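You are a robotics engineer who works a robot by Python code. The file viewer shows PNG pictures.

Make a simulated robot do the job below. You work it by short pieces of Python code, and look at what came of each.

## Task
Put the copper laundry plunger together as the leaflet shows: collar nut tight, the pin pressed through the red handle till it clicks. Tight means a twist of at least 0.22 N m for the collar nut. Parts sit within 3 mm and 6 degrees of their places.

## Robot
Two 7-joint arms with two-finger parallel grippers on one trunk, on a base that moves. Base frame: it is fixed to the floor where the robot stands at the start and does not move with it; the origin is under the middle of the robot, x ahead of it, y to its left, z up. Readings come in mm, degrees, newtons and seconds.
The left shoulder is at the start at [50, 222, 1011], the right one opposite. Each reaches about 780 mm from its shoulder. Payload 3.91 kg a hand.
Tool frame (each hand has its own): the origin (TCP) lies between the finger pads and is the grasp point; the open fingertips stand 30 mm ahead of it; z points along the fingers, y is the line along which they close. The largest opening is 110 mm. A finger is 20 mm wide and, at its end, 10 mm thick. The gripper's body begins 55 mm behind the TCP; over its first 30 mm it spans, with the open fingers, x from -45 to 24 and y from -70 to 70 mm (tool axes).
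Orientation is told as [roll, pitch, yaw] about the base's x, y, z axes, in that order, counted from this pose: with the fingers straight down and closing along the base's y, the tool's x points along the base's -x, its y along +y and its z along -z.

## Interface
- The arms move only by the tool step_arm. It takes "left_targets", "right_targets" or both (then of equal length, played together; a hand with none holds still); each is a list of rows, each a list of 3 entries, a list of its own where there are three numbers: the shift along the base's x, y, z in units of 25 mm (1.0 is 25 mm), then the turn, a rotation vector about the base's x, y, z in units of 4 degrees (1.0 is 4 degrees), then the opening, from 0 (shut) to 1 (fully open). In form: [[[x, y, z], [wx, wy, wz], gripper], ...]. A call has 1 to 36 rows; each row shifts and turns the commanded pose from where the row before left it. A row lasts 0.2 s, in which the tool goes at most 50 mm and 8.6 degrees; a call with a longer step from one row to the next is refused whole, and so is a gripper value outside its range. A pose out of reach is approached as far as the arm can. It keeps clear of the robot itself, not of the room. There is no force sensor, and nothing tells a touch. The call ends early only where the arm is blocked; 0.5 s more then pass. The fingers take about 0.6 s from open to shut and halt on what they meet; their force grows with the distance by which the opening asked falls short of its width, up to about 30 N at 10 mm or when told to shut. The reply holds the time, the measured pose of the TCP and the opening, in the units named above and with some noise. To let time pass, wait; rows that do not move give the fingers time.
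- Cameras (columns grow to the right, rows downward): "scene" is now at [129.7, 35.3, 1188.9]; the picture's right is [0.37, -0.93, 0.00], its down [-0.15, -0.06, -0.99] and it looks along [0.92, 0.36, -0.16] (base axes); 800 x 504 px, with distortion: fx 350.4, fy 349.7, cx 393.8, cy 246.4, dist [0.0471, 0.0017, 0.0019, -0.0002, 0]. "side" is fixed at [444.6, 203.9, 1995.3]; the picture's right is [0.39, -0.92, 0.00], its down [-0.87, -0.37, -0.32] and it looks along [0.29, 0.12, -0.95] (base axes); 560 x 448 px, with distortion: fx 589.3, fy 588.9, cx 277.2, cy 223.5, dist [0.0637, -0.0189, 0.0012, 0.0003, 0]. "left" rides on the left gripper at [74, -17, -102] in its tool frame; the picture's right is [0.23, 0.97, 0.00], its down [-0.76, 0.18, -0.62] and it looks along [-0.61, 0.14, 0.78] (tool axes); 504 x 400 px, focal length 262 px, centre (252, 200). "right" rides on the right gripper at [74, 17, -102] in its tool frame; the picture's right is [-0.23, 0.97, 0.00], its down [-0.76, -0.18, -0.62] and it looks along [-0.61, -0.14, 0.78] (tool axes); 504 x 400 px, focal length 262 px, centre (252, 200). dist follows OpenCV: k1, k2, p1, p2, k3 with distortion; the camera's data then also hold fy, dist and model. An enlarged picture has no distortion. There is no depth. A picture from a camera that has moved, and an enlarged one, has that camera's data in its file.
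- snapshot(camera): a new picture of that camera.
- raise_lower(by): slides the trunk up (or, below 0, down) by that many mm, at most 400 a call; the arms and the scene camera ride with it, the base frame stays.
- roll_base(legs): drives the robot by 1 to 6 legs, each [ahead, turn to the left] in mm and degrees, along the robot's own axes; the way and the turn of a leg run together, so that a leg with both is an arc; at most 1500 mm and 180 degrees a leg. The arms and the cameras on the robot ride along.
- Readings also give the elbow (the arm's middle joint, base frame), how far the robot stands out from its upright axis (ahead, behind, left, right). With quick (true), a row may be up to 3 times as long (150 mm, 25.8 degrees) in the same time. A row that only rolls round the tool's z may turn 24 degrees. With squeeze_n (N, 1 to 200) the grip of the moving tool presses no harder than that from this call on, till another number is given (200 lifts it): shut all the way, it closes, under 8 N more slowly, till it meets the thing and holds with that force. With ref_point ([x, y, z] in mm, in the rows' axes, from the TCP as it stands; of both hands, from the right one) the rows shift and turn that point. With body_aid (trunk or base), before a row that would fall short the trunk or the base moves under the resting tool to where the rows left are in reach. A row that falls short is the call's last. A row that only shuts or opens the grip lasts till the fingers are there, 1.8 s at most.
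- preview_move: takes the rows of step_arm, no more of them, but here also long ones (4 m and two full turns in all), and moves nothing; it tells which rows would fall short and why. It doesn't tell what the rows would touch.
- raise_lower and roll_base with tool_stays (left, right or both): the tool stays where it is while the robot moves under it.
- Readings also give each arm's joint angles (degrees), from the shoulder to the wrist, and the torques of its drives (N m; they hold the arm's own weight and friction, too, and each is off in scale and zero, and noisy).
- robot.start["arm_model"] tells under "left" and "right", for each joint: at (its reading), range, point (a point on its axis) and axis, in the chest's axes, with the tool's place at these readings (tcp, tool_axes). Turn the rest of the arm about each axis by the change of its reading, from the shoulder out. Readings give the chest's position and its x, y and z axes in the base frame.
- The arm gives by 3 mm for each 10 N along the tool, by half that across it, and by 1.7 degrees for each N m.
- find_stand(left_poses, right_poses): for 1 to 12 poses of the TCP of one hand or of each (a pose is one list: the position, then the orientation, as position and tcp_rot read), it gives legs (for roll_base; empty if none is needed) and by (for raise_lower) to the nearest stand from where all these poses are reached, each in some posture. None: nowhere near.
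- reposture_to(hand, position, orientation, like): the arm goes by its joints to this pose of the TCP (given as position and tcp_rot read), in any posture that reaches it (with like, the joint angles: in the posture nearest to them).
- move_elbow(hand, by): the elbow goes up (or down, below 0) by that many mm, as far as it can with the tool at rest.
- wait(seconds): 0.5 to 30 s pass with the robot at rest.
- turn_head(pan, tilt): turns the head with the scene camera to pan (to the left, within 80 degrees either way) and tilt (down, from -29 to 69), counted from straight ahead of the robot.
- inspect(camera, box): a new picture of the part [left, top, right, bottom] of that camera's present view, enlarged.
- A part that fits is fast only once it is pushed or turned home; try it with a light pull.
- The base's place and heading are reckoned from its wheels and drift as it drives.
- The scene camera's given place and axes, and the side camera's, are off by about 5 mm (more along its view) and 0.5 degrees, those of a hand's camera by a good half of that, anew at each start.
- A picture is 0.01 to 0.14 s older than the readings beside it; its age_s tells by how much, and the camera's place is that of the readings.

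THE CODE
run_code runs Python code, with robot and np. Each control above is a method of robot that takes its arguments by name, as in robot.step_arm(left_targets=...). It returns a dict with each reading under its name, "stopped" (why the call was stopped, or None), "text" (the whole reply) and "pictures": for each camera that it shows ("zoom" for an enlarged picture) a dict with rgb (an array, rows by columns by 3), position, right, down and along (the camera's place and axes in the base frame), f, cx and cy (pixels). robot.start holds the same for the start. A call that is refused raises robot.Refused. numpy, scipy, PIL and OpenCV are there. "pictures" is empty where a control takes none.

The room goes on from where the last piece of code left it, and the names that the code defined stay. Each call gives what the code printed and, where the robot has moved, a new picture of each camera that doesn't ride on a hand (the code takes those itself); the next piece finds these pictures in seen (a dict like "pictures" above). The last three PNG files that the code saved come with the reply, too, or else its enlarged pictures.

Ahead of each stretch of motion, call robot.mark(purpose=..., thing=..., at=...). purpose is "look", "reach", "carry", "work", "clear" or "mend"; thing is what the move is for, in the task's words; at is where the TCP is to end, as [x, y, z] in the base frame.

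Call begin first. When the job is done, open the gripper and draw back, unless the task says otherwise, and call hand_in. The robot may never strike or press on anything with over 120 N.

Request:
begin()

```text
The code runs in /workdir/runs/start0.
time: 0.0
left_position: [274.1, 296.3, 1189.1]
left_tcp_rot: [0.0, 0.0, -0.1]
left_opening: 110.0
left_joint angles: [4.9, 138.8, 34.4, 91.2, -33.0, 115.2, -151.0]
left_joint torques: [4.17, 5.06, 3.4, -3.93, -0.01, 0.02, 0.0]
left_elbow: [47.4, 410.7, 1242.9]
right_position: [335.2, 64.6, 1204.8]
right_tcp_rot: [0.0, 0.0, 0.0]
right_opening: 110.3
right_joint angles: [148.8, -10.0, -102.6, 44.0, 148.5, -115.2, 61.2]
right_joint torques: [7.87, 5.99, 1.76, -3.48, 0.0, -0.01, 0.01]
right_elbow: [202.7, -152.6, 1255.8]
trunk travel left (down, up): [-253.0, 229.0]
robot x, y, heading: [-1.8, 0.8, -0.1]
stands out: [381.0, 293.0, 483.0, 293.0]
chest position: [0.5, -0.0, 1011.2]
chest axes: [[1.0, 0.0, 0.0], [0.0, 1.0, 0.0], [0.0, 0.0, 1.0]]
head pan, tilt: [21.5, 9.4]
at 0 s; pictures: scene, side
```

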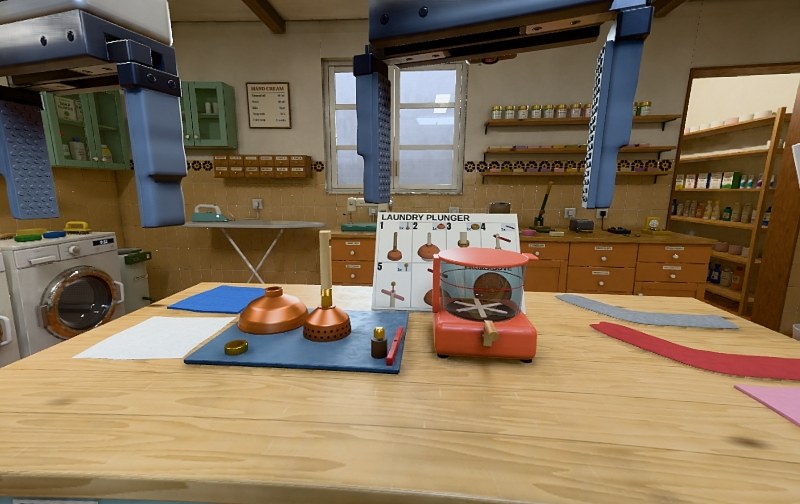

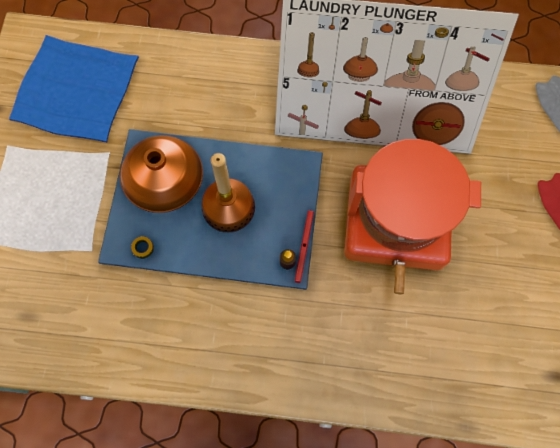

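```python
from PIL import Image
import json
def save(p,name):
    Image.fromarray(np.asarray(p['rgb']).astype(np.uint8)).save(name)
def show(r,name,key='zoom'):
    p=r['pictures'][key]; save(p,name); return p
r=robot.inspect(camera='side',box=[270,0,520,160]); pl=show(r,'a.png')
r=robot.inspect(camera='scene',box=[365,205,530,315]); show(r,'b.png')
r=robot.inspect(camera='side',box=[95,120,335,300]); show(r,'c.png')
print(r['text'])
print({k:v for k,v in pl.items() if k!='rgb'}, pl['rgb'].shape)
print(robot.start.keys())
print(robot.start['arm_model'])
```

```text
2.34 times; it has an f, cx and cy of its own
{'position': array([ 444.6,  203.9, 1995.3]), 'right': array([ 0.3904, -0.9206,  0.    ]), 'down': array([-0.8737, -0.3705, -0.3153]), 'along': array([ 0.2902,  0.1231, -0.949 ]), 'f': 1334.1, 'cx': 16.1, 'cy': 504.9, 'age_s': 0.067} (445, 560, 3)
dict_keys(['stopped', 'text', 'time', 'left_position', 'left_tcp_rot', 'left_opening', 'left_joint angles', 'left_joint torques', 'left_elbow', 'right_position', 'right_tcp_rot', 'right_opening', 'right_joint angles', 'right_joint torques', 'right_elbow', 'trunk travel left (down, up)', 'robot x, y, heading', 'stands out', 'chest position', 'chest axes', 'head pan, tilt', 'pictures', 'arm_model'])
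{'left': {'at': [4.86, 138.82, 34.41, 91.18, -33.03, 115.16, -151.0], 'range': [[-66.0, 170.0], [-23.0, 147.0], [-147.0, 147.0], [2.0, 144.0], [-164.0, 164.0], [-115.0, 115.0], [-172.0, 172.0]], 'point': [[50.0, 157.8, 0.0], [50.0, 222.2, 0.0], [44.3, 281.0, 67.0], [46.8, 409.7, 232.0], [118.9, 382.2, 286.3], [273.9, 296.3, 369.6], [273.9, 296.3, 314.6]], 'axis': [[0.0, -1.0, 0.0], [0.9964, 0.0, 0.0847], [0.0637, -0.6584, -0.7499], [0.6091, 0.6209, -0.4934], [-0.7917, 0.4388, -0.4251], [0.4848, 0.8746, 0.0], [0.0001, -0.0001, 1.0]], 'slides': [False, False, False, False, False, False, False], 'tcp': [273.9, 296.3, 179.6], 'tool_axes': [[-1.0, 0.0, 0.0001], [0.0, 1.0, 0.0001], [-0.0001, 0.0001, -1.0]]}, 'right': {'at': [148.79, -10.03, -102.61, 44.01, 148.47, -115.17, 61.24], 'range': [[-66.0, 170.0], [-23.0, 147.0], [-147.0, 147.0], [2.0, 144.0], [-164.0, 164.0], [-115.0, 115.0], [-172.0, 172.0]], 'point': [[50.0, -157.8, 0.0], [50.0, -222.2, 0.0], [95.6, -206.7, 75.2], [203.8, -151.2, 245.5], [249.7, -89.5, 300.1], [335.0, 65.8, 383.6], [335.0, 65.8, 328.6]], 'axis': [[0.0, -1.0, 0.0], [0.8552, 0.0, -0.5182], [0.5103, 0.1742, 0.8422], [-0.8543, 0.215, 0.4732], [0.4356, 0.793, 0.426], [0.8765, -0.4814, -0.0001], [0.0004, 0.0008, -1.0]], 'slides': [False, False, False, False, False, False, False], 'tcp': [335.0, 65.9, 193.6], 'tool_axes': [[-1.0, 0.0003, -0.0004], [0.0003, 1.0, 0.0008], [0.0004, 0.0008, -1.0]]}}
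at 0 s; pictures: a.png, b.png, c.png
```

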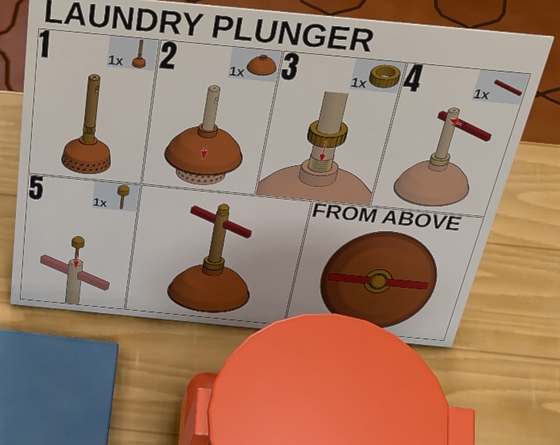

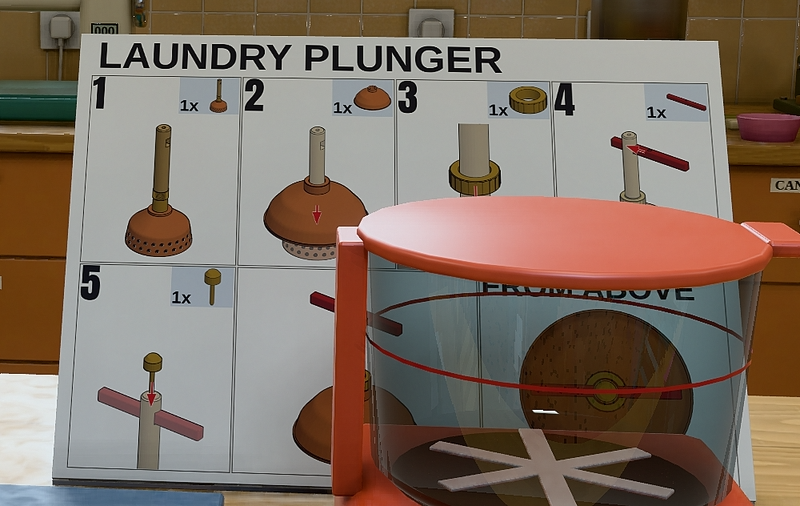

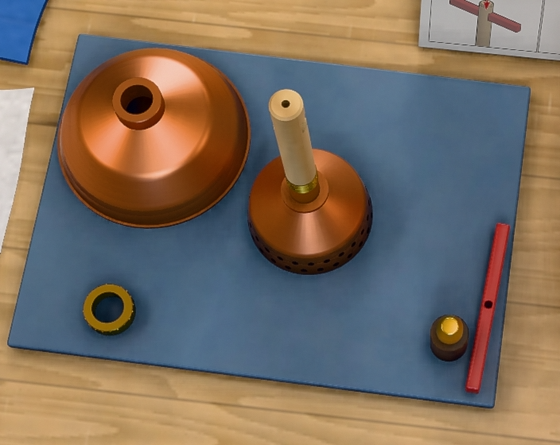

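```python
r=robot.inspect(camera='side',box=[330,15,430,95]); show(r,'a.png')
r=robot.inspect(camera='side',box=[420,15,520,95]); show(r,'b.png')
r=robot.inspect(camera='side',box=[275,75,425,155]); show(r,'c.png')
```

```text
at 0 s; pictures: a.png, b.png, c.png
```

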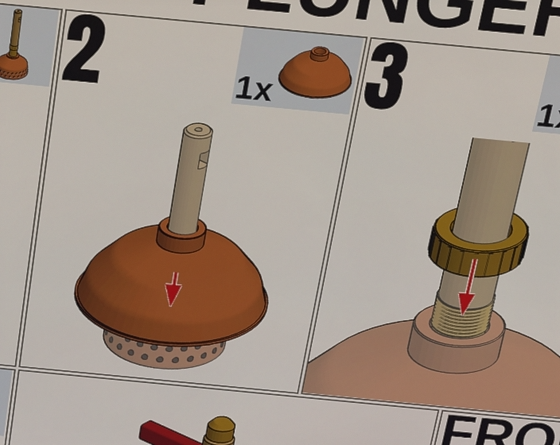

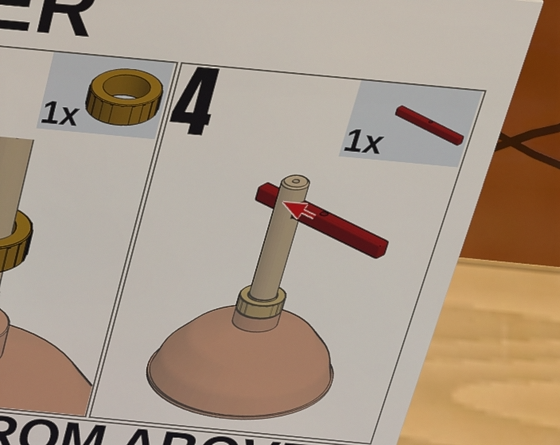

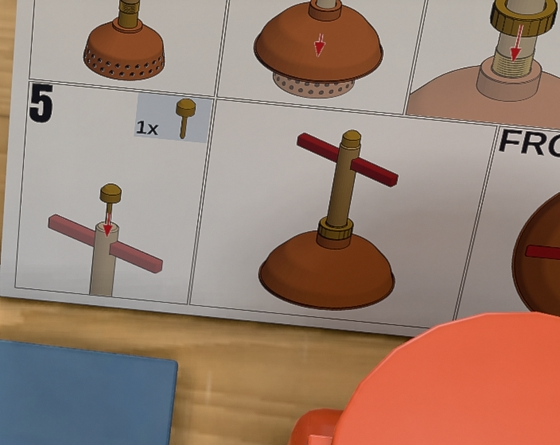

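```python
r=robot.inspect(camera='scene',box=[215,220,415,380]); show(r,'a.png')
r=robot.inspect(camera='scene',box=[260,220,390,350]); show(r,'b.png')
r=robot.inspect(camera='scene',box=[330,300,430,375]); show(r,'c.png')
```

```text
at 0 s; pictures: a.png, b.png, c.png
```

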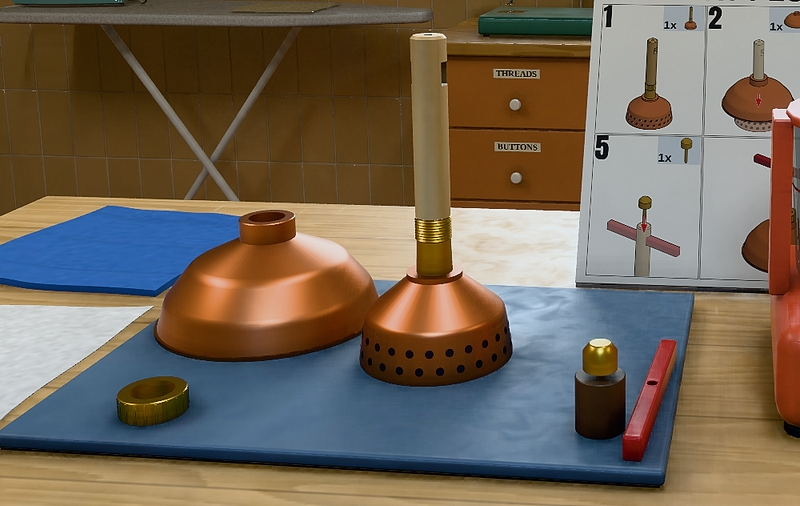

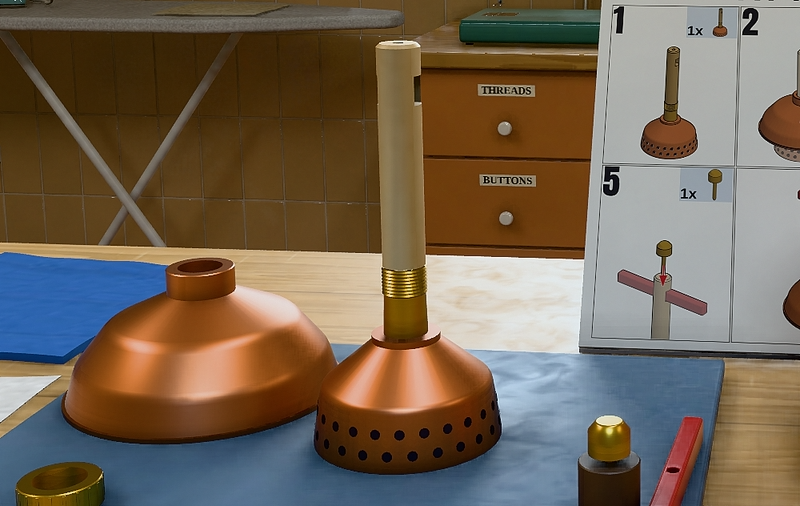

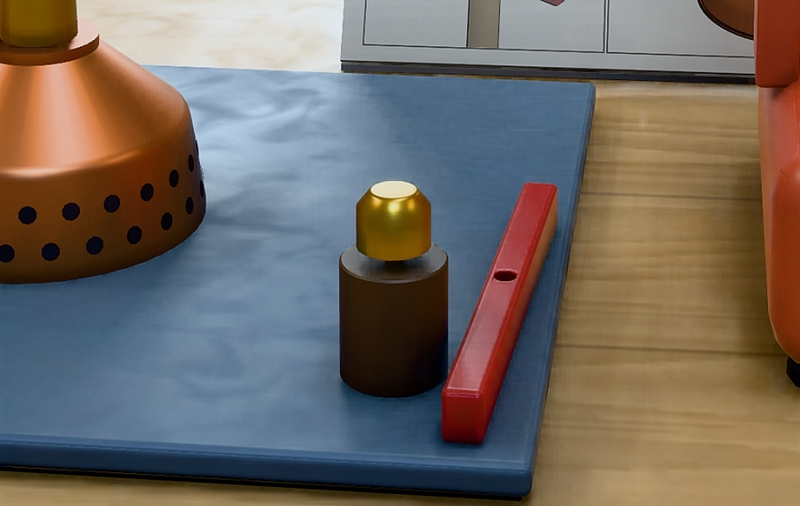

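```python
import cv2
from scipy.spatial.transform import Rotation as Rot
np.set_printoptions(precision=2,suppress=True,linewidth=150)
def ray(p,u,v):
    if 'dist' in p and p.get('dist') is not None:
        K=np.array([[p['f'],0,p['cx']],[0,p.get('fy',p['f']),p['cy']],[0,0,1.]])
        xy=cv2.undistortPoints(np.array([[[u,v]]],float),K,np.array(p['dist'],float))[0,0]
    else:
        xy=np.array([(u-p['cx'])/p['f'],(v-p['cy'])/p['f']])
    d=np.array(p['right'])*xy[0]+np.array(p['down'])*xy[1]+np.array(p['along'])
    return np.array(p['position'],float),d/np.linalg.norm(d)
def proj(p,X):
    X=np.asarray(X,float); d=X-np.array(p['position'])
    c=np.stack([d@np.array(p['right']),d@np.array(p['down']),d@np.array(p['along'])],-1)
    if 'dist' in p and p.get('dist') is not None:
        K=np.array([[p['f'],0,p['cx']],[0,p.get('fy',p['f']),p['cy']],[0,0,1.]])
        return cv2.projectPoints(c.reshape(-1,3),np.zeros(3),np.zeros(3),K,np.array(p['dist'],float))[0].reshape(X.shape[:-1]+(2,))
    return np.stack([p['cx']+p['f']*c[...,0]/c[...,2],p['cy']+p['f']*c[...,1]/c[...,2]],-1)
def tri(*obs):
    A=np.zeros((3,3));b=np.zeros(3);R=[]
    for p,u,v in obs:
        o,d=ray(p,u,v);M=np.eye(3)-np.outer(d,d);A+=M;b+=M@o;R.append((o,M))
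    X=np.linalg.solve(A,b)
    return X,[round(float(np.linalg.norm(M@(X-o))),2) for o,M in R]
def onz(p,u,v,z):
    o,d=ray(p,u,v);return o+d*(z-o[2])/d[2]
def zoom(cam,box,name=None):
    p=robot.inspect(camera=cam,box=[int(x) for x in box])['pictures']['zoom']
    if name: save(p,name)
    return p
S1=zoom('side',[185,140,280,240],'a.png')
C1=zoom('scene',[270,220,400,350],'b.png')
S2=zoom('side',[250,200,345,290],'c.png')
for p in (S1,C1,S2): print({k:v for k,v in p.items() if k!='rgb'},p['rgb'].shape)
```

```text
{'position': array([ 444.6,  203.9, 1995.3]), 'right': array([ 0.39, -0.92,  0.  ]), 'down': array([-0.87, -0.37, -0.32]), 'along': array([ 0.29,  0.12, -0.95]), 'f': 2625.6, 'cx': 478.8, 'cy': 371.9, 'age_s': 0.067} (445, 560, 3)
{'position': array([ 129.7,   35.3, 1188.9]), 'right': array([ 0.37, -0.93,  0.  ]), 'down': array([-0.15, -0.06, -0.99]), 'along': array([ 0.92,  0.36, -0.16]), 'f': 1366.6, 'cx': 627.8, 'cy': 103.0, 'age_s': 0.036} (506, 800, 3)
{'position': array([ 444.6,  203.9, 1995.3]), 'right': array([ 0.39, -0.92,  0.  ]), 'down': array([-0.87, -0.37, -0.32]), 'along': array([ 0.29,  0.12, -0.95]), 'f': 2918.5, 'cx': 179.5, 'cy': 116.3, 'age_s': 0.067} (445, 560, 3)
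at 0 s; pictures: a.png, b.png, c.png
```

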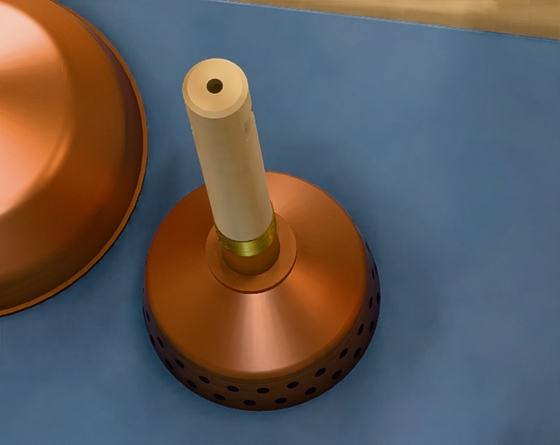

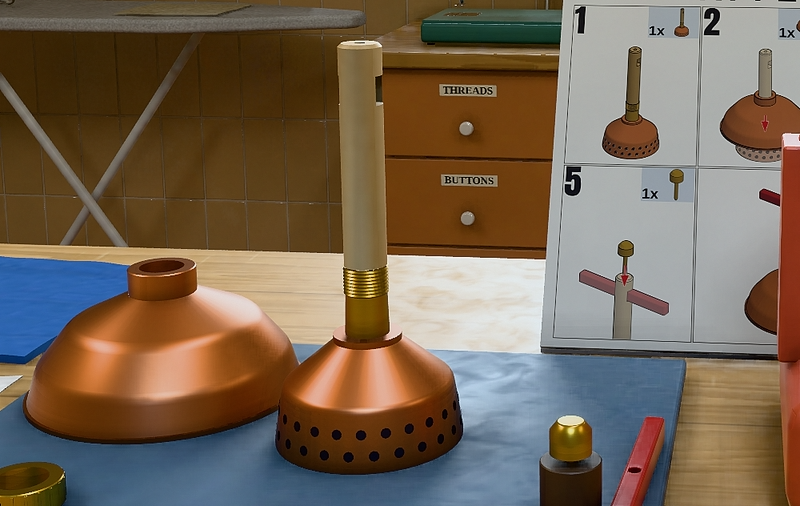

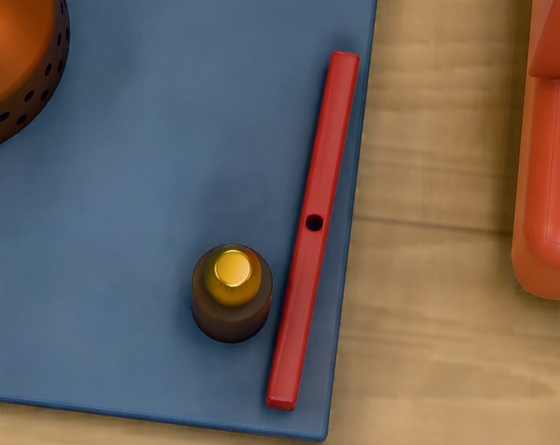

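```python
S3=zoom('side',[105,130,215,265],'a.png')
C2=zoom('scene',[205,275,325,370],'b.png')
C3=zoom('scene',[330,300,430,375],'c.png')
print('shaft top',tri((S1,214.5,86),(C1,359.5,43.5)))
print('pin top',tri((S2,232.5,268.5),(C3,394,189)))
print('handle hole',tri((S2,314,222),(C3,506,275)))
print('handle near top',tri((S2,281,402),(C3,463,392)))
print('handle far top',tri((S2,346,53),(C3,541,184)))
print('mat corner', tri((S2,326,436),(C3,532,464)))
```

```text
shaft top (array([ 784.84,  455.58, 1096.11]), [0.11, 0.11])
pin top (array([725.22, 300.77, 919.31]), [0.17, 0.17])
handle hole (array([766.11, 281.96, 878.89]), [0.13, 0.13])
handle near top (array([693.42, 266.32, 878.3 ]), [0.07, 0.07])
handle far top (array([837.51, 297.05, 878.39]), [0.05, 0.05])
mat corner (array([691.3 , 245.5 , 862.36]), [0.23, 0.23])
at 0 s; pictures: a.png, b.png, c.png
```

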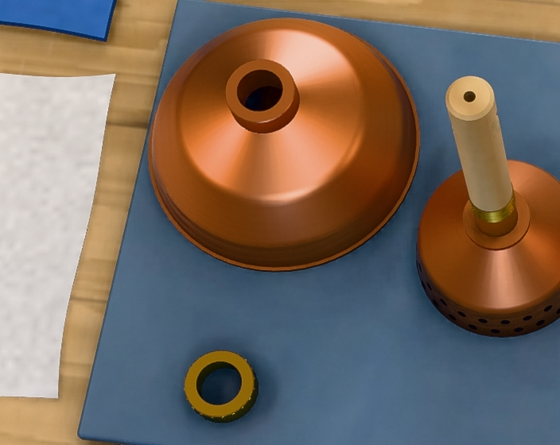

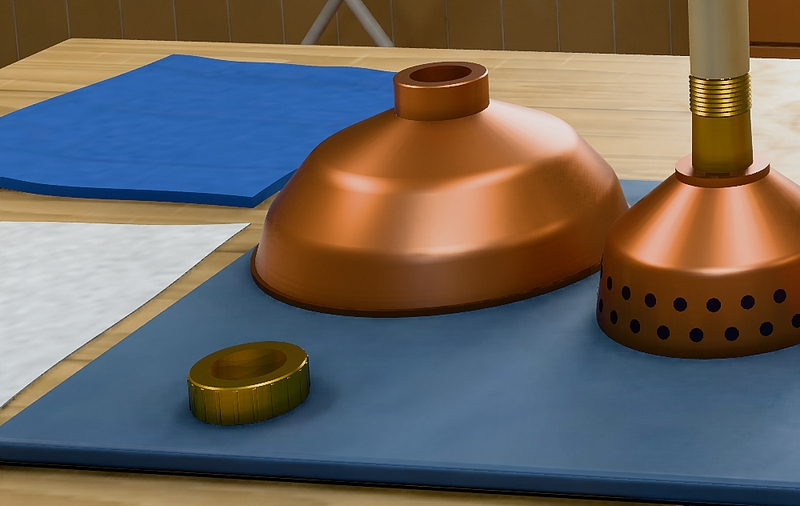

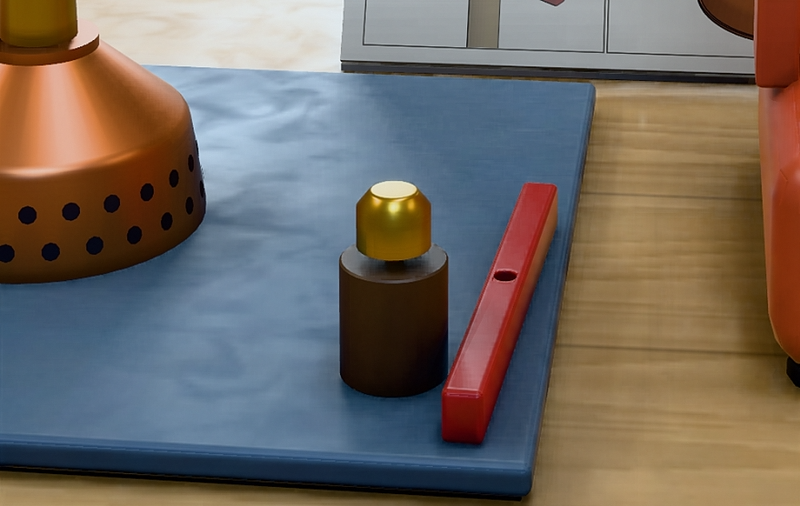

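```python
bell_top,e=tri((S3,261,91),(C2,441,73));print('bell top',bell_top,e)
nut_top,e=tri((S3,219,382.5),(C2,248,364));print('nut top',nut_top,e)
print('mat nl',tri((S3,81,435),(C2,-10,440)))
sh=np.array([784.84,455.58,1096.11])
def atdepth(p,u,v,X):
    # point on ray closest to vertical line through X
    o,d=ray(p,u,v); t=((X[:2]-o[:2])@d[:2])/(d[:2]@d[:2]); P=o+d*t
    return P
def rad(p,u,v,X):
    P=atdepth(p,u,v,X); return round(float(np.linalg.norm(P[:2]-X[:2])),1), round(float(P[2]),1)
print('shaft',rad(C1,337.5,50,sh),rad(C1,382,48,sh),rad(C1,343,265,sh),rad(C1,387.5,263,sh))
print('thread',rad(C1,343,268,sh),rad(C1,388.5,268,sh),rad(C1,343.5,293,sh),rad(C1,389,292,sh))
print('brass',rad(C1,346,332,sh),rad(C1,389.5,330,sh))
print('seat',rad(C1,333,336,sh),rad(C1,402,333,sh))
print('cone',rad(C1,276,445,sh),rad(C1,463,425,sh),rad(C1,283,385,sh),rad(C1,455,378,sh))
print('slot',rad(C1,382,76,sh),rad(C1,382,101,sh))
print('bell neck',rad(C2,393,80,bell_top),rad(C2,488,68,bell_top),rad(C2,396,112,bell_top),rad(C2,490,102,bell_top),'hole',rad(C2,409,77,bell_top),rad(C2,473,69,bell_top))
print('bell rim',rad(C2,250,268,bell_top))
for u,v in [(225,91),(297,91),(237,91),(285,91)]: print(np.linalg.norm(onz(S3,u,v,bell_top[2])-bell_top))
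for u,v in [(150,150),(420,142),(275,271)]: print(np.linalg.norm(onz(S3,u,v,864)[:2]-bell_top[:2]))
print('nut',rad(C2,188,376,nut_top),rad(C2,308,355,nut_top),rad(C2,190,408,nut_top),rad(C2,310,390,nut_top))
for u,v in [(184,383),(254,383),(196.5,383),(241,383)]: print(np.linalg.norm(onz(S3,u,v,nut_top[2])-nut_top))
pin=np.array([725.22,300.77,919.31])
print('pin',rad(C3,356,208,pin),rad(C3,431,205,pin),rad(C3,357,250,pin),rad(C3,431,248,pin),'holder',rad(C3,339,264,pin),rad(C3,448,260,pin),rad(C3,340,378,pin))
SS=robot.start['pictures']['side'];SC=robot.start['pictures']['scene']
print({k:v for k,v in SS.items() if k!='rgb'})
for u,v in [(0,388),(280,410),(559,430),(10,13),(270,38),(540,62)]: print(onz(SS,u,v,856))
print('mat',[onz(SS,u,v,862.4) for u,v in [(129,130),(322,152),(307,288),(100,263)]])
print('red thing',tri((SS,417,189),(SC,483,257)))
```

```text
bell top [796.2  612.35 947.14] [0.44, 0.44]
nut top [638.86 575.99 878.9 ] [0.27, 0.27]
mat nl (array([580.32, 642.13, 863.24]), [0.21, 0.21])
shaft (12.1, 1092.7) (12.5, 1093.3) (13.2, 968.1) (12.0, 967.9)
thread (13.3, 966.4) (12.5, 964.9) (13.5, 951.4) (12.4, 950.5)
brass (12.9, 927.9) (12.0, 927.4)
seat (20.3, 926.1) (19.1, 925.2)
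cone (54.9, 863.6) (53.4, 867.0) (49.5, 899.4) (49.3, 896.4)
slot (12.0, 1077.3) (11.6, 1063.0)
bell neck (21.2, 946.0) (20.2, 947.7) (20.8, 930.9) (20.3, 931.4) hole (14.3, 946.7) (13.6, 947.8)
bell rim (86.1, 867.6)
20.798972225943466
21.66056941425958
13.72261867656715
14.584201879844558
85.75569390102818
84.18828589116197
83.08753652811977
nut (21.0, 878.5) (20.9, 878.7) (21.2, 865.7) (20.7, 864.4)
20.62229451232398
21.18165727896868
13.158428299128305
13.419203698827124
pin (10.8, 913.8) (10.8, 914.3) (10.6, 901.0) (10.7, 901.2) holder (15.9, 896.9) (15.6, 897.5) (15.9, 861.7)
{'position': array([ 444.6,  203.9, 1995.3]), 'right': array([ 0.39, -0.92,  0.  ]), 'down': array([-0.87, -0.37, -0.32]), 'along': array([ 0.29,  0.12, -0.95]), 'f': 589.3, 'cx': 277.2, 'cy': 223.5, 'fy': 588.9, 'dist': array([ 0.06, -0.02,  0.  ,  0.  ,  0.  ]), 'model': 'radial', 'age_s': 0.067}
[301.58 696.02 856.  ]
[463.44 206.39 856.  ]
[ 631.27 -265.29  856.  ]
[1020.24 1106.17  856.  ]
[1194.11  539.52  856.  ]
[1365.22  -34.87  856.  ]
mat [array([861.17, 723.11, 862.4 ]), array([974.3 , 325.98, 862.4 ]), array([691.52, 245.47, 862.4 ]), array([579.27, 640.35, 862.4 ])]
red thing (array([ 888.33,  128.92, 1043.03]), [0.47, 0.47])
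at 0 s; pictures: none, as the robot has not moved
```

```python
robot.mark(purpose='look',thing='table front and the parts',at=[274,296,1189])
r=robot.turn_head(pan=21.5,tilt=42)
print(r['text'])
```

```text
time: 1.4
left_position: [274.1, 296.3, 1189.1]
left_tcp_rot: [0.0, 0.0, -0.1]
left_opening: 110.0
left_joint angles: [4.9, 138.8, 34.4, 91.2, -33.0, 115.2, -151.0]
left_joint torques: [4.12, 5.1, 3.44, -3.91, 0.0, 0.02, -0.01]
left_elbow: [47.4, 410.7, 1242.9]
right_position: [335.2, 64.7, 1204.8]
right_tcp_rot: [0.0, 0.0, 0.0]
right_opening: 110.3
right_joint angles: [148.8, -10.0, -102.6, 44.0, 148.5, -115.2, 61.2]
right_joint torques: [8.01, 6.05, 1.73, -3.4, 0.02, 0.0, 0.02]
right_elbow: [202.7, -152.6, 1255.8]
trunk travel left (down, up): [-253.0, 229.0]
robot x, y, heading: [-1.8, 0.8, -0.1]
stands out: [381.0, 293.0, 483.0, 293.0]
chest position: [0.5, -0.0, 1011.2]
chest axes: [[1.0, 0.0, 0.0], [0.0, 1.0, 0.0], [0.0, 0.0, 1.0]]
head pan, tilt: [21.5, 41.9]
at 1 s; pictures: scene, side
```

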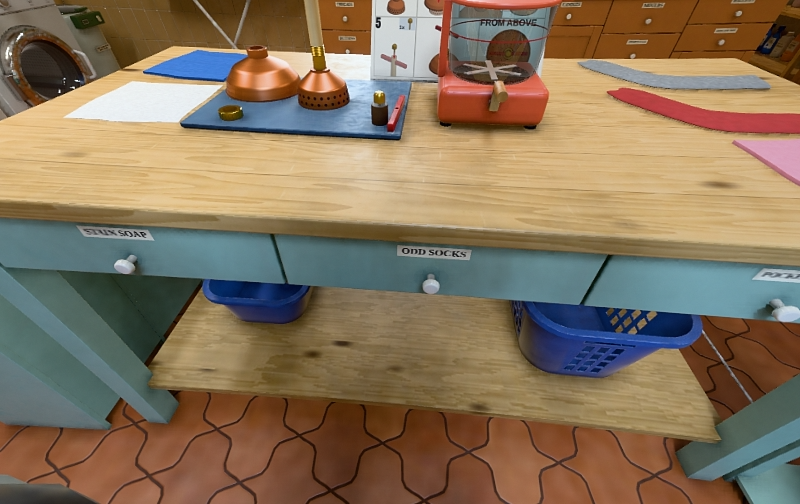

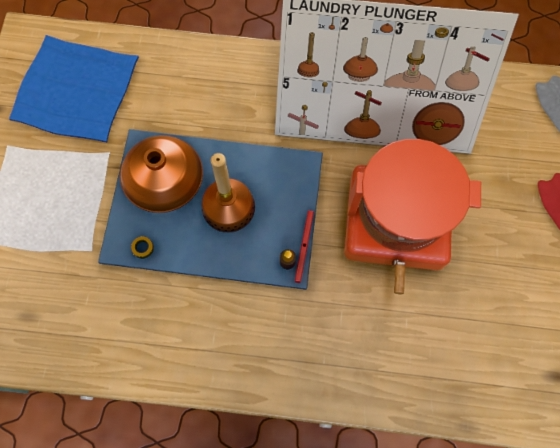

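```python
D=seen['scene']; 
n=np.array([0.9455,0.3256,0]); t=np.array([-0.3256,0.9455,0])
def nt(X): return np.array([X@n,X@t,X[2]])
for nm,u,v in [('leg L',168,423),('leg L2',179,404),('leg R',686,477),('leg R2',676,455),('cab',108,429)]: print(nm,nt(onz(D,u,v,0)))
print('knob',tri((SS,87,398),(D,124,267)),tri((SS,326,427),(D,431,287)))
print(nt(tri((SS,87,398),(D,124,267))[0]),nt(tri((SS,326,427),(D,431,287))[0]))
for z in (100,150,200,250): print(z,[nt(onz(D,u,v,z)) for u,v in [(149,384),(430,407),(720,437)]])
for u,v in [(0,202),(400,224),(799,250)]: print('edge',nt(onz(D,u,v,854)))
print('shaft',nt(sh),'bell',nt(bell_top),'nut',nt(nut_top),'pin',nt(pin),'handle',nt(np.array([766.1,282,878.9])))
for pose in ([785,456,1075,0,0,0],):
    print(robot.find_stand(right_poses=[pose])['text'])
    print(robot.find_stand(left_poses=[pose])['text'])
print(D['position'],D['along'])
```

```text
leg L [554.35 697.37   0.  ]
leg L2 [610.77 693.95   0.  ]
leg R [ 485.74 -789.04    0.  ]
leg R2 [ 538.05 -793.38    0.  ]
cab [535.88 863.16   0.  ]
knob (array([336.95, 577.07, 731.75]), [1.88, 1.88]) (array([472.03, 109.24, 733.43]), [0.08, 0.08])
[506.48 435.91 731.75] [481.87 -50.41 733.43]
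100 [array([624.95, 750.95, 100.  ]), array([582.84, -94.65, 100.  ]), array([ 555.12, -862.16,  100.  ])]
150 [array([600.77, 714.24, 150.  ]), array([560.69, -90.53, 150.  ]), array([ 534.32, -820.99,  150.  ])]
200 [array([576.59, 677.54, 200.  ]), array([538.55, -86.41, 200.  ]), array([ 513.51, -779.82,  200.  ])]
250 [array([552.41, 640.84, 250.  ]), array([516.4 , -82.29, 250.  ]), array([ 492.7 , -738.64,  250.  ])]
edge [504.34 527.08 854.  ]
edge [481.51  -1.8  854.  ]
edge [ 452.78 -452.45  854.  ]
shaft [ 890.4   175.21 1096.11] bell [952.19 319.74 947.14] nut [791.59 336.58 878.9 ] pin [783.63  48.25 919.31] handle [816.17  17.19 878.9 ]
legs: [[0.0, 56.3], [270.4, 0.0], [0.0, 33.7]]
by: 200.0
legs: [[0.0, 56.3], [270.4, 0.0], [0.0, -86.3]]
by: 200.0
[ 120.4   31.6 1135.7] [ 0.69  0.27 -0.67]
at 1 s; pictures: scene, side
```

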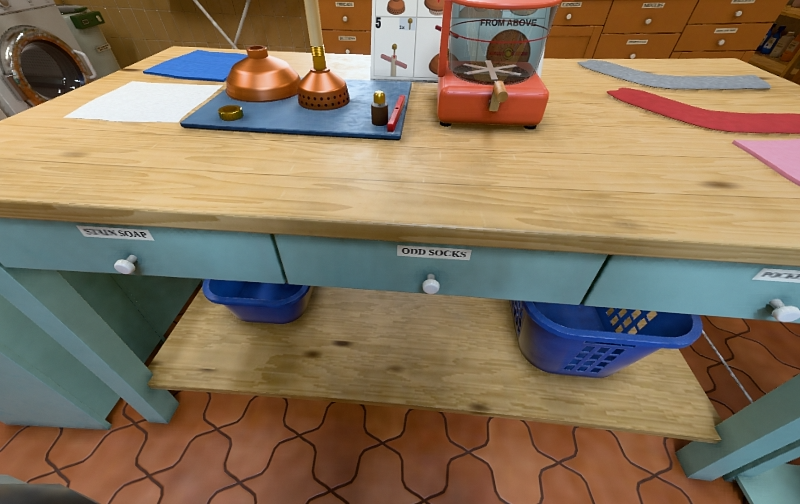

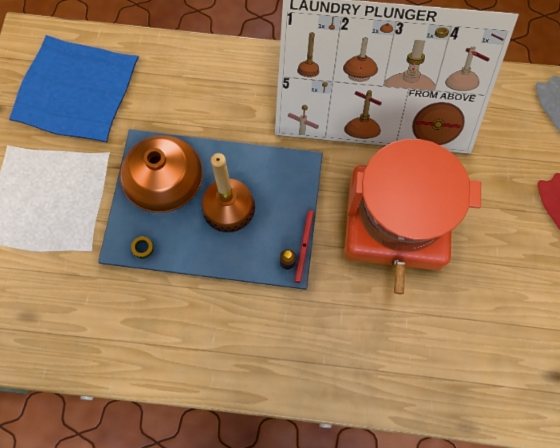

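```python
from scipy.optimize import least_squares
AM=robot.start['arm_model']
def fk(hand,q,allpts=False):
    m=AM[hand];R=np.eye(3);T=np.zeros(3);pts=[];axs=[]
    for i in range(7):
        a=np.array(m['axis'][i]);a=a/np.linalg.norm(a);p=np.array(m['point'][i])
        pts.append(R@p+T);axs.append(R@a)
        Ri=Rot.from_rotvec(a*np.radians(q[i]-m['at'][i])).as_matrix()
        T=R@(p-Ri@p)+T;R=R@Ri
    P=R@np.array(m['tcp'])+T;Rt=R@np.array(m['tool_axes']).T
    return (P,Rt,np.array(pts),np.array(axs)) if allpts else (P,Rt)
R0=np.diag([-1.,1,-1])
def rpy2R(rpy): return Rot.from_euler('xyz',rpy,degrees=True).as_matrix()@R0
def R2rpy(R): return Rot.from_matrix(R@R0.T).as_euler('xyz',degrees=True)
def Rz(a): return Rot.from_euler('z',a,degrees=True).as_matrix()
def side_R(az,tilt):
    # fingers point to azimuth az, tilt deg below horizontal, camera on top
    a,tl=np.radians(az),np.radians(tilt)
    z=np.array([np.cos(a)*np.cos(tl),np.sin(a)*np.cos(tl),-np.sin(tl)])
    x=np.array([np.cos(a)*np.sin(tl),np.sin(a)*np.sin(tl),np.cos(tl)])
    return np.stack([x,np.cross(z,x),z],1)
for h in ('left','right'):
    P,Rt,pts,axs=fk(h,[0]*7,True);print(h,P,Rt,pts,axs,sep='\n')
print(R2rpy(side_R(0,30)))
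S4=zoom('side',[285,130,495,300],'a.png')
C4=zoom('scene',[350,0,570,145],'b.png')
```

```text
left
[  49.96  222.11 -775.69]
[[-1.  0.  0.]
 [ 0.  1. -0.]
 [-0. -0. -1.]]
[[  50.    157.8     0.  ]
 [  50.    222.2     0.  ]
 [  49.99  222.22  -89.32]
 [  69.93  222.2  -297.65]
 [  50.01  222.14 -389.87]
 [  49.94  222.13 -585.69]
 [  49.93  222.13 -640.69]]
[[ 0. -1.  0.]
 [ 1.  0. -0.]
 [-0.  0.  1.]
 [ 0. -1.  0.]
 [ 0.  0.  1.]
 [-0. -1. -0.]
 [-0.  0.  1.]]
right
[  50.   -222.18 -775.66]
[[-1. -0.  0.]
 [-0.  1.  0.]
 [-0.  0. -1.]]
[[  50.   -157.8     0.  ]
 [  50.   -222.2     0.  ]
 [  49.97 -222.25  -89.3 ]
 [  69.94 -222.32 -297.61]
 [  49.99 -222.21 -389.78]
 [  50.07 -222.18 -585.66]
 [  50.03 -222.18 -640.66]]
[[ 0. -1.  0.]
 [-1.  0.  0.]
 [-0.  0. -1.]
 [ 0. -1. -0.]
 [ 0.  0. -1.]
 [ 0. -1. -0.]
 [ 0.  0. -1.]]
[  0.  60. 180.]
at 1 s; pictures: a.png, b.png
```

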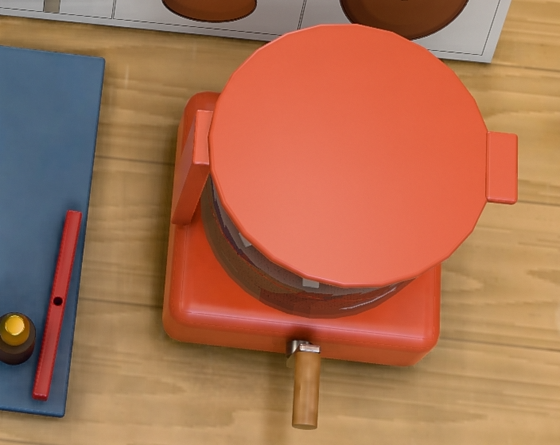

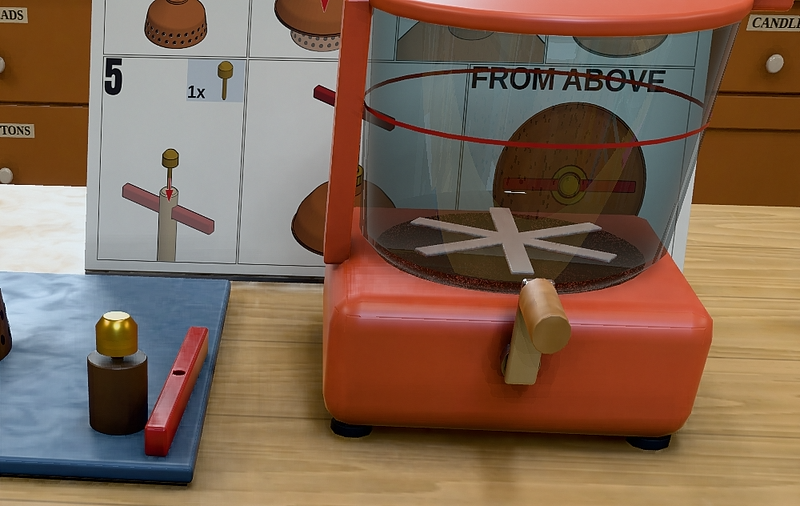

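```python
A0=16.0
n=np.array([np.cos(np.radians(A0)),np.sin(np.radians(A0)),0]); t=np.array([-n[1],n[0],0])
hc=np.array([766.1,282,878.9]);hd=np.array([144.09,30.73,0]);hd/=np.linalg.norm(hd);hn=np.array([-hd[1],hd[0],0])
for nm,o in [('post top',((S4,194,164),(C4,344,1))),('post bot',((S4,172,223),(C4,324,262))),('base nl',((S4,166,315),(C4,324,325)))]:
    X,e=tri(*o);print(nm,X,e,'rel handle',(X-hc)@hd,(X-hc)@hn)
print('shaft',nt(sh),'bell',nt(bell_top),'nut',nt(nut_top),'pin',nt(pin),'handle',nt(hc))
for z in (150,175,200): print(z,[nt(onz(D,u,v,z)) for u,v in [(149,384),(430,407),(720,437)]])
for nm,u,v in [('leg L',168,423),('leg L2',179,404),('leg R',686,477),('leg R2',676,455)]: print(nm,nt(onz(D,u,v,0)))
# where is the slot?
Z=zoom('side',[205,145,235,180],'a.png')
Z2=zoom('scene',[290,0,335,60],'b.png')
save({'rgb':cv2.resize(C1['rgb'][25:135,305:415],None,fx=6,fy=6,interpolation=cv2.INTER_CUBIC)},'c.png')
```

```text
post top [ 842.3   223.04 1040.68] [0.24, 0.24] rel handle 62.22879390788078 -73.55903600042494
post bot [842.78 223.51 919.87] [0.78, 0.78] rel handle 62.79571654838363 -73.19705865859042
base nl [778.54 203.14 908.5 ] [0.08, 0.08] rel handle -4.276545636370176 -79.71762863285623
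shaft [ 880.01  221.6  1096.11] bell [934.14 369.17 947.14] nut [772.88 377.58 878.9 ] pin [780.03  89.22 919.31] handle [814.15  59.91 878.9 ]
150 [array([562.54, 744.73, 150.  ]), array([564.67, -61.04, 150.  ]), array([ 576.58, -791.88,  150.  ])]
175 [array([551.43, 725.77, 175.  ]), array([553.5 , -59.57, 175.  ]), array([ 565.12, -771.87,  175.  ])]
200 [array([540.32, 706.81, 200.  ]), array([542.34, -58.09, 200.  ]), array([ 553.65, -751.86,  200.  ])]
leg L [517.07 725.45   0.  ]
leg L2 [573.59 724.99   0.  ]
leg R [ 526.4  -762.53    0.  ]
leg R2 [ 578.86 -764.12    0.  ]
at 1 s; pictures: a.png, b.png, c.png
```

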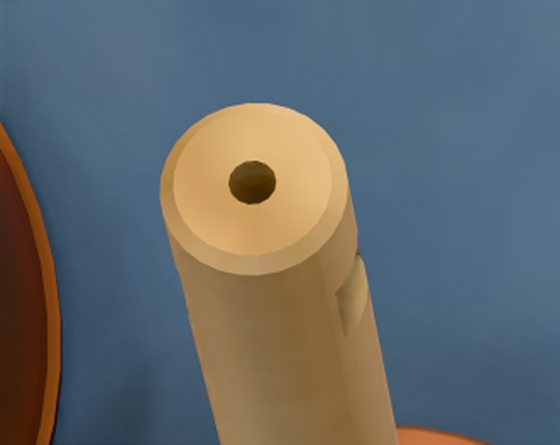

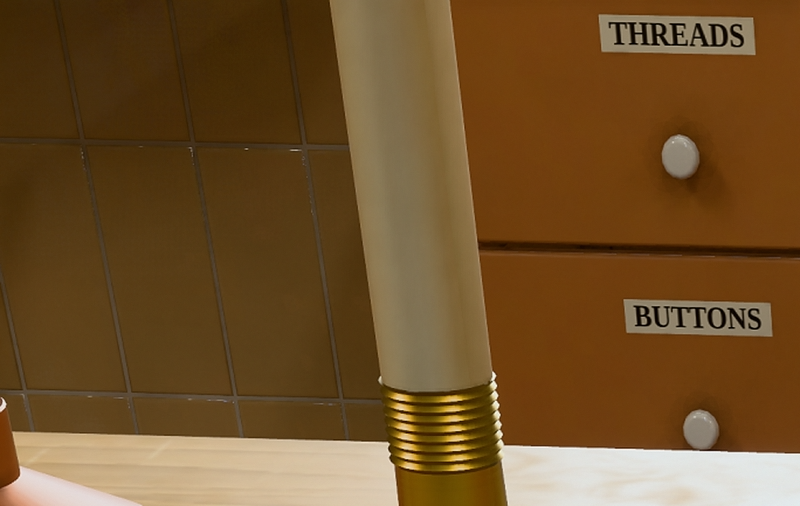

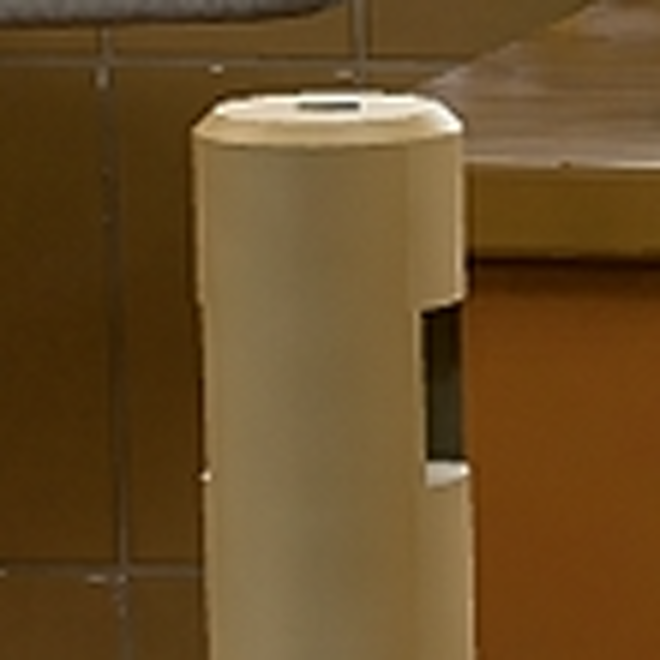

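```python
def shoulder(h,bx,by,hdg,zc): 
    return np.array([bx,by,zc])+Rz(hdg)@np.array([50.5,222.2 if h=='left' else -222.2,0])
def wd(S,P,tilt,off=205):
    d=P-S; az=np.degrees(np.arctan2(d[1],d[0]))
    W=P-side_R(az,tilt)[:,2]*off
    return np.linalg.norm(W-S),az
res=[]
for tt in range(50,450,20):
  for hdg in range(10,56,3):
    for zc in range(1060,1241,20):
        b=n*232+t*tt
        SL=shoulder('left',b[0],b[1],hdg,zc);SR=shoulder('right',b[0],b[1],hdg,zc)
        ds=[wd(SL,np.array([796.2,612.4,940]),18)[0],wd(SL,np.array([785,456,1195.]),18)[0],wd(SL,np.array([785,456,943.]),18)[0],
            wd(SL,np.array([785,456,958.]),28,210)[0],wd(SR,np.array([785,456,1098.]),90,190)[0],wd(SR,np.array([725,301,910.]),70,210)[0],wd(SR,np.array([785,456,1150.]),70,210)[0]]
        res.append((max(ds),tt,hdg,zc,np.round(ds)))
res.sort(key=lambda x:x[0])
for r_ in res[:15]: print(r_)
```

```text
(np.float64(563.8386907752986), 310, 34, 1140, array([564., 557., 561., 560., 562., 362., 514.]))
(np.float64(564.1861265584106), 310, 31, 1180, array([564., 540., 562., 557., 564., 377., 510.]))
(np.float64(564.6992569206831), 330, 31, 1160, array([563., 552., 564., 562., 565., 375., 514.]))
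(np.float64(564.9193975456279), 290, 34, 1160, array([565., 545., 558., 555., 561., 363., 510.]))
(np.float64(565.5894085527002), 250, 37, 1140, array([564., 545., 548., 547., 566., 352., 517.]))
(np.float64(565.8261386089428), 270, 37, 1120, array([563., 556., 551., 552., 566., 350., 521.]))
(np.float64(566.2503104423944), 290, 37, 1120, array([566., 564., 558., 560., 561., 350., 516.]))
(np.float64(566.3746256475819), 270, 34, 1160, array([561., 537., 550., 548., 566., 363., 515.]))
(np.float64(566.385946354589), 290, 34, 1140, array([560., 549., 553., 552., 566., 361., 518.]))
(np.float64(566.4904677792279), 290, 31, 1200, array([566., 529., 560., 554., 565., 381., 508.]))
(np.float64(566.805645144916), 230, 37, 1160, array([567., 534., 547., 544., 567., 356., 516.]))
(np.float64(566.9859963410762), 250, 40, 1100, array([567., 564., 550., 553., 567., 340., 525.]))
(np.float64(567.1642056073277), 270, 37, 1140, array([567., 552., 555., 555., 560., 351., 512.]))
(np.float64(567.2308751334828), 270, 34, 1180, array([567., 534., 556., 552., 562., 367., 508.]))
(np.float64(567.7740685579905), 250, 34, 1180, array([564., 527., 549., 545., 568., 368., 514.]))
at 1 s; pictures: none, as the robot has not moved
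```

```python
def ik(hand,P,R,chest,hdg,q0,wq=0.002,sw=None):
    Pc=Rz(-hdg)@(np.asarray(P,float)-chest);Rc=Rz(-hdg)@R
    lo,hi=np.array(AM[hand]['range']).T
    q0=np.clip(np.array(q0,float),lo+1,hi-1)
    def f(q):
        p,r_,pts,ax=fk(hand,q,True)
        e=[p-Pc,np.degrees(Rot.from_matrix(r_@Rc.T).as_rotvec())*3,wq*(q-q0)]
        if sw is not None: e.append([0.2*(swivel(hand,pts)-sw)])
        return np.concatenate(e)
    s=least_squares(f,q0,bounds=(lo,hi))
    return s.x,np.linalg.norm(s.fun[:6])
def swivel(hand,pts):
    S,E,W=pts[1],pts[3],pts[5];a=(W-S)/np.linalg.norm(W-S)
    dn=np.array([0,0,-1.]);dn=dn-a*(dn@a);dn/=np.linalg.norm(dn)
    out=np.cross(a,dn)*(1 if hand=='left' else -1)
    return np.degrees(np.arctan2((E-S)@out,(E-S)@dn))
b=n*232+t*300; HD=33; chest=np.array([b[0],b[1],1150.]);print(b)
def tcp(G,R,off): return np.asarray(G,float)-R[:,2]*off
LP=[('ready',(560,590,1130),side_R(3,25),0),('bell',(796.2,612.4,940),side_R(3,18),15),('up',(796.2,612.4,1195),side_R(3,18),15),('over',(785,456,1195),side_R(-8,18),15),('seat',(785,456,943),side_R(-8,18),15),('nut',(639,576,872),side_R(0,28),20),('nutover',(785,456,1115),side_R(-8,28),20),('nutdown',(785,456,958),side_R(-8,28),20)]
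for sw in (30,55):
  for seed in ([60,20,-20,50,-130,30,0],[60,20,-20,50,130,30,0],[60,20,-20,50,0,-30,150],[60,20,-20,50,0,-30,-150]):
    q=seed;print('sw',sw,seed)
    for nm,G,R,off in LP:
        q,e=ik('left',tcp(G,R,off),R,chest,HD,q,sw=sw);print('  ',nm,np.round(q),round(e,1))
print(swivel('left',fk('left',AM['left']['at'],True)[2]),swivel('right',fk('right',AM['right']['at'],True)[2]))
```

```text
[140.32 352.33   0.  ]
sw 30 [60, 20, -20, 50, -130, 30, 0]
   ready [  51.    2.  -37.  119. -163.   92.   26.] 0.0
   bell [  61.  -11.  -57.   41. -164.   22.   30.] 7.7
   up [  81.  -17.  -33.   47. -161.   51.   14.] 0.0
   over [  85.  -23.  -51.   50. -151.   50.   26.] 0.9
   seat [  64.  -19.  -73.   44. -164.   24.   42.] 10.1
   nut [  48.   15.  -69.   92. -164.   48.   42.] 16.8
   nutover [  80.  -23.  -54.   49. -148.   54.   24.] 1.0
   nutdown [  61.  -23.  -56.   46. -163.   40.   24.] 0.5
sw 30 [60, 20, -20, 50, 130, 30, 0]
   ready [ 34. -23. -30. 119. 164.  93.   2.] 30.2
   bell [ 51. -23. -25.  40. 164.  22.  21.] 16.1
   up [ 69. -23. -29.  55. 164.  47.  30.] 53.6
   over [ 68. -23. -53.  62. 164.  42.  52.] 71.1
   seat [ 53. -23. -59.  44. 164.  24.  51.] 17.3
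   nut [ 11. -23. -24.  92. 164.  49.  -6.] 25.5
   nutover [ 59. -23. -53.  65. 164.  47.  44.] 77.4
   nutdown [ 50. -23. -55.  53. 164.  35.  44.] 44.3
sw 30 [60, 20, -20, 50, 0, -30, 150]
   ready [ 36. -23. -20. 119.  -1. -95. 172.] 10.9
   bell [ 50. -23. -17.  42.   7. -24. 172.] 4.7
   up [ 77. -23. -12.  47.  16. -52. 172.] 21.4
   over [ 81. -23. -37.  46.  44. -46. 172.] 47.1
   seat [ 48. -23. -41.  47.  25. -23. 172.] 25.9
   nut [ 15. -14. -26.  93.   2. -51. 172.] 0.9
   nutover [ 75. -23. -38.  47.  41. -51. 172.] 47.5
   nutdown [ 54. -23. -40.  48.  28. -38. 172.] 33.8
sw 30 [60, 20, -20, 50, 0, -30, -150]
   ready [  51.    2.  -37.  119.   17.  -93. -154.] 0.0
   bell [  56.  -14.  -44.   42.    5.  -24. -155.] 0.0
   up [  81.  -17.  -33.   47.   19.  -51. -166.] 0.0
   over [  85.  -23.  -51.   50.   29.  -50. -154.] 0.9
   seat [  53.  -23.  -54.   45.    2.  -26. -149.] 0.1
   nut [  31.    6.  -51.   93.    4.  -50. -153.] 0.0
   nutover [  80.  -23.  -54.   49.   32.  -54. -156.] 1.0
   nutdown [  61.  -23.  -56.   46.   17.  -40. -156.] 0.5
sw 55 [60, 20, -20, 50, -130, 30, 0]
   ready [  66.   17.  -53.  119. -152.   84.   46.] 0.0
   bell [  67.   -8.  -73.   41. -164.   21.   48.] 6.6
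   up [  88.  -10.  -54.   47. -146.   47.   26.] 0.0
   over [  87.  -22.  -55.   50. -148.   49.   29.] 0.0
   seat [  70.  -18.  -86.   44. -164.   24.   59.] 8.5
   nut [  57.   17.  -80.   92. -164.   47.   55.] 16.2
   nutover [  82.  -22.  -58.   49. -145.   53.   27.] 0.0
   nutdown [  67.  -20.  -69.   46. -156.   37.   34.] 0.0
sw 55 [60, 20, -20, 50, 130, 30, 0]
   ready [ 34. -23. -30. 119. 164.  93.   2.] 30.2
   bell [ 56. -15. -49.  39. 164.  21.  49.] 18.0
   up [ 69. -23. -29.  55. 164.  47.  30.] 53.6
   over [ 68. -23. -53.  62. 164.  42.  52.] 71.1
   seat [ 53. -23. -60.  44. 164.  24.  53.] 17.3
   nut [ 11. -23. -24.  92. 164.  49.  -6.] 25.5
   nutover [ 59. -23. -53.  65. 164.  47.  44.] 77.4
   nutdown [ 50. -23. -56.  52. 164.  35.  45.] 44.3
sw 55 [60, 20, -20, 50, 0, -30, 150]
   ready [ 36. -23. -20. 119.  -1. -95. 172.] 10.9
   bell [ 50. -23. -17.  42.   7. -24. 172.] 4.8
   up [ 77. -23. -12.  47.  16. -52. 172.] 21.4
   over [ 82. -23. -38.  45.  45. -46. 172.] 47.1
   seat [ 49. -23. -41.  47.  26. -23. 172.] 25.9
   nut [ 15. -14. -26.  93.   2. -51. 172.] 1.5
   nutover [ 75. -23. -39.  46.  42. -51. 172.] 47.6
   nutdown [ 54. -23. -40.  48.  29. -38. 172.] 33.8
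sw 55 [60, 20, -20, 50, 0, -30, -150]
   ready [  66.   17.  -53.  119.   28.  -84. -134.] 0.0
   bell [  64.   -9.  -66.   42.    7.  -23. -132.] 0.0
   up [  88.  -10.  -54.   47.   34.  -47. -154.] 0.0
   over [  87.  -22.  -55.   50.   32.  -49. -151.] 0.0
   seat [  62.  -19.  -72.   45.    5.  -26. -129.] 0.0
   nut [  47.   15.  -71.   93.    5.  -49. -129.] 0.0
   nutover [  82.  -22.  -58.   49.   35.  -53. -153.] 0.0
   nutdown [  67.  -20.  -69.   46.   24.  -37. -146.] 0.0
113.46247252126874 139.36937923581107
at 1 s; pictures: none, as the robot has not moved
```

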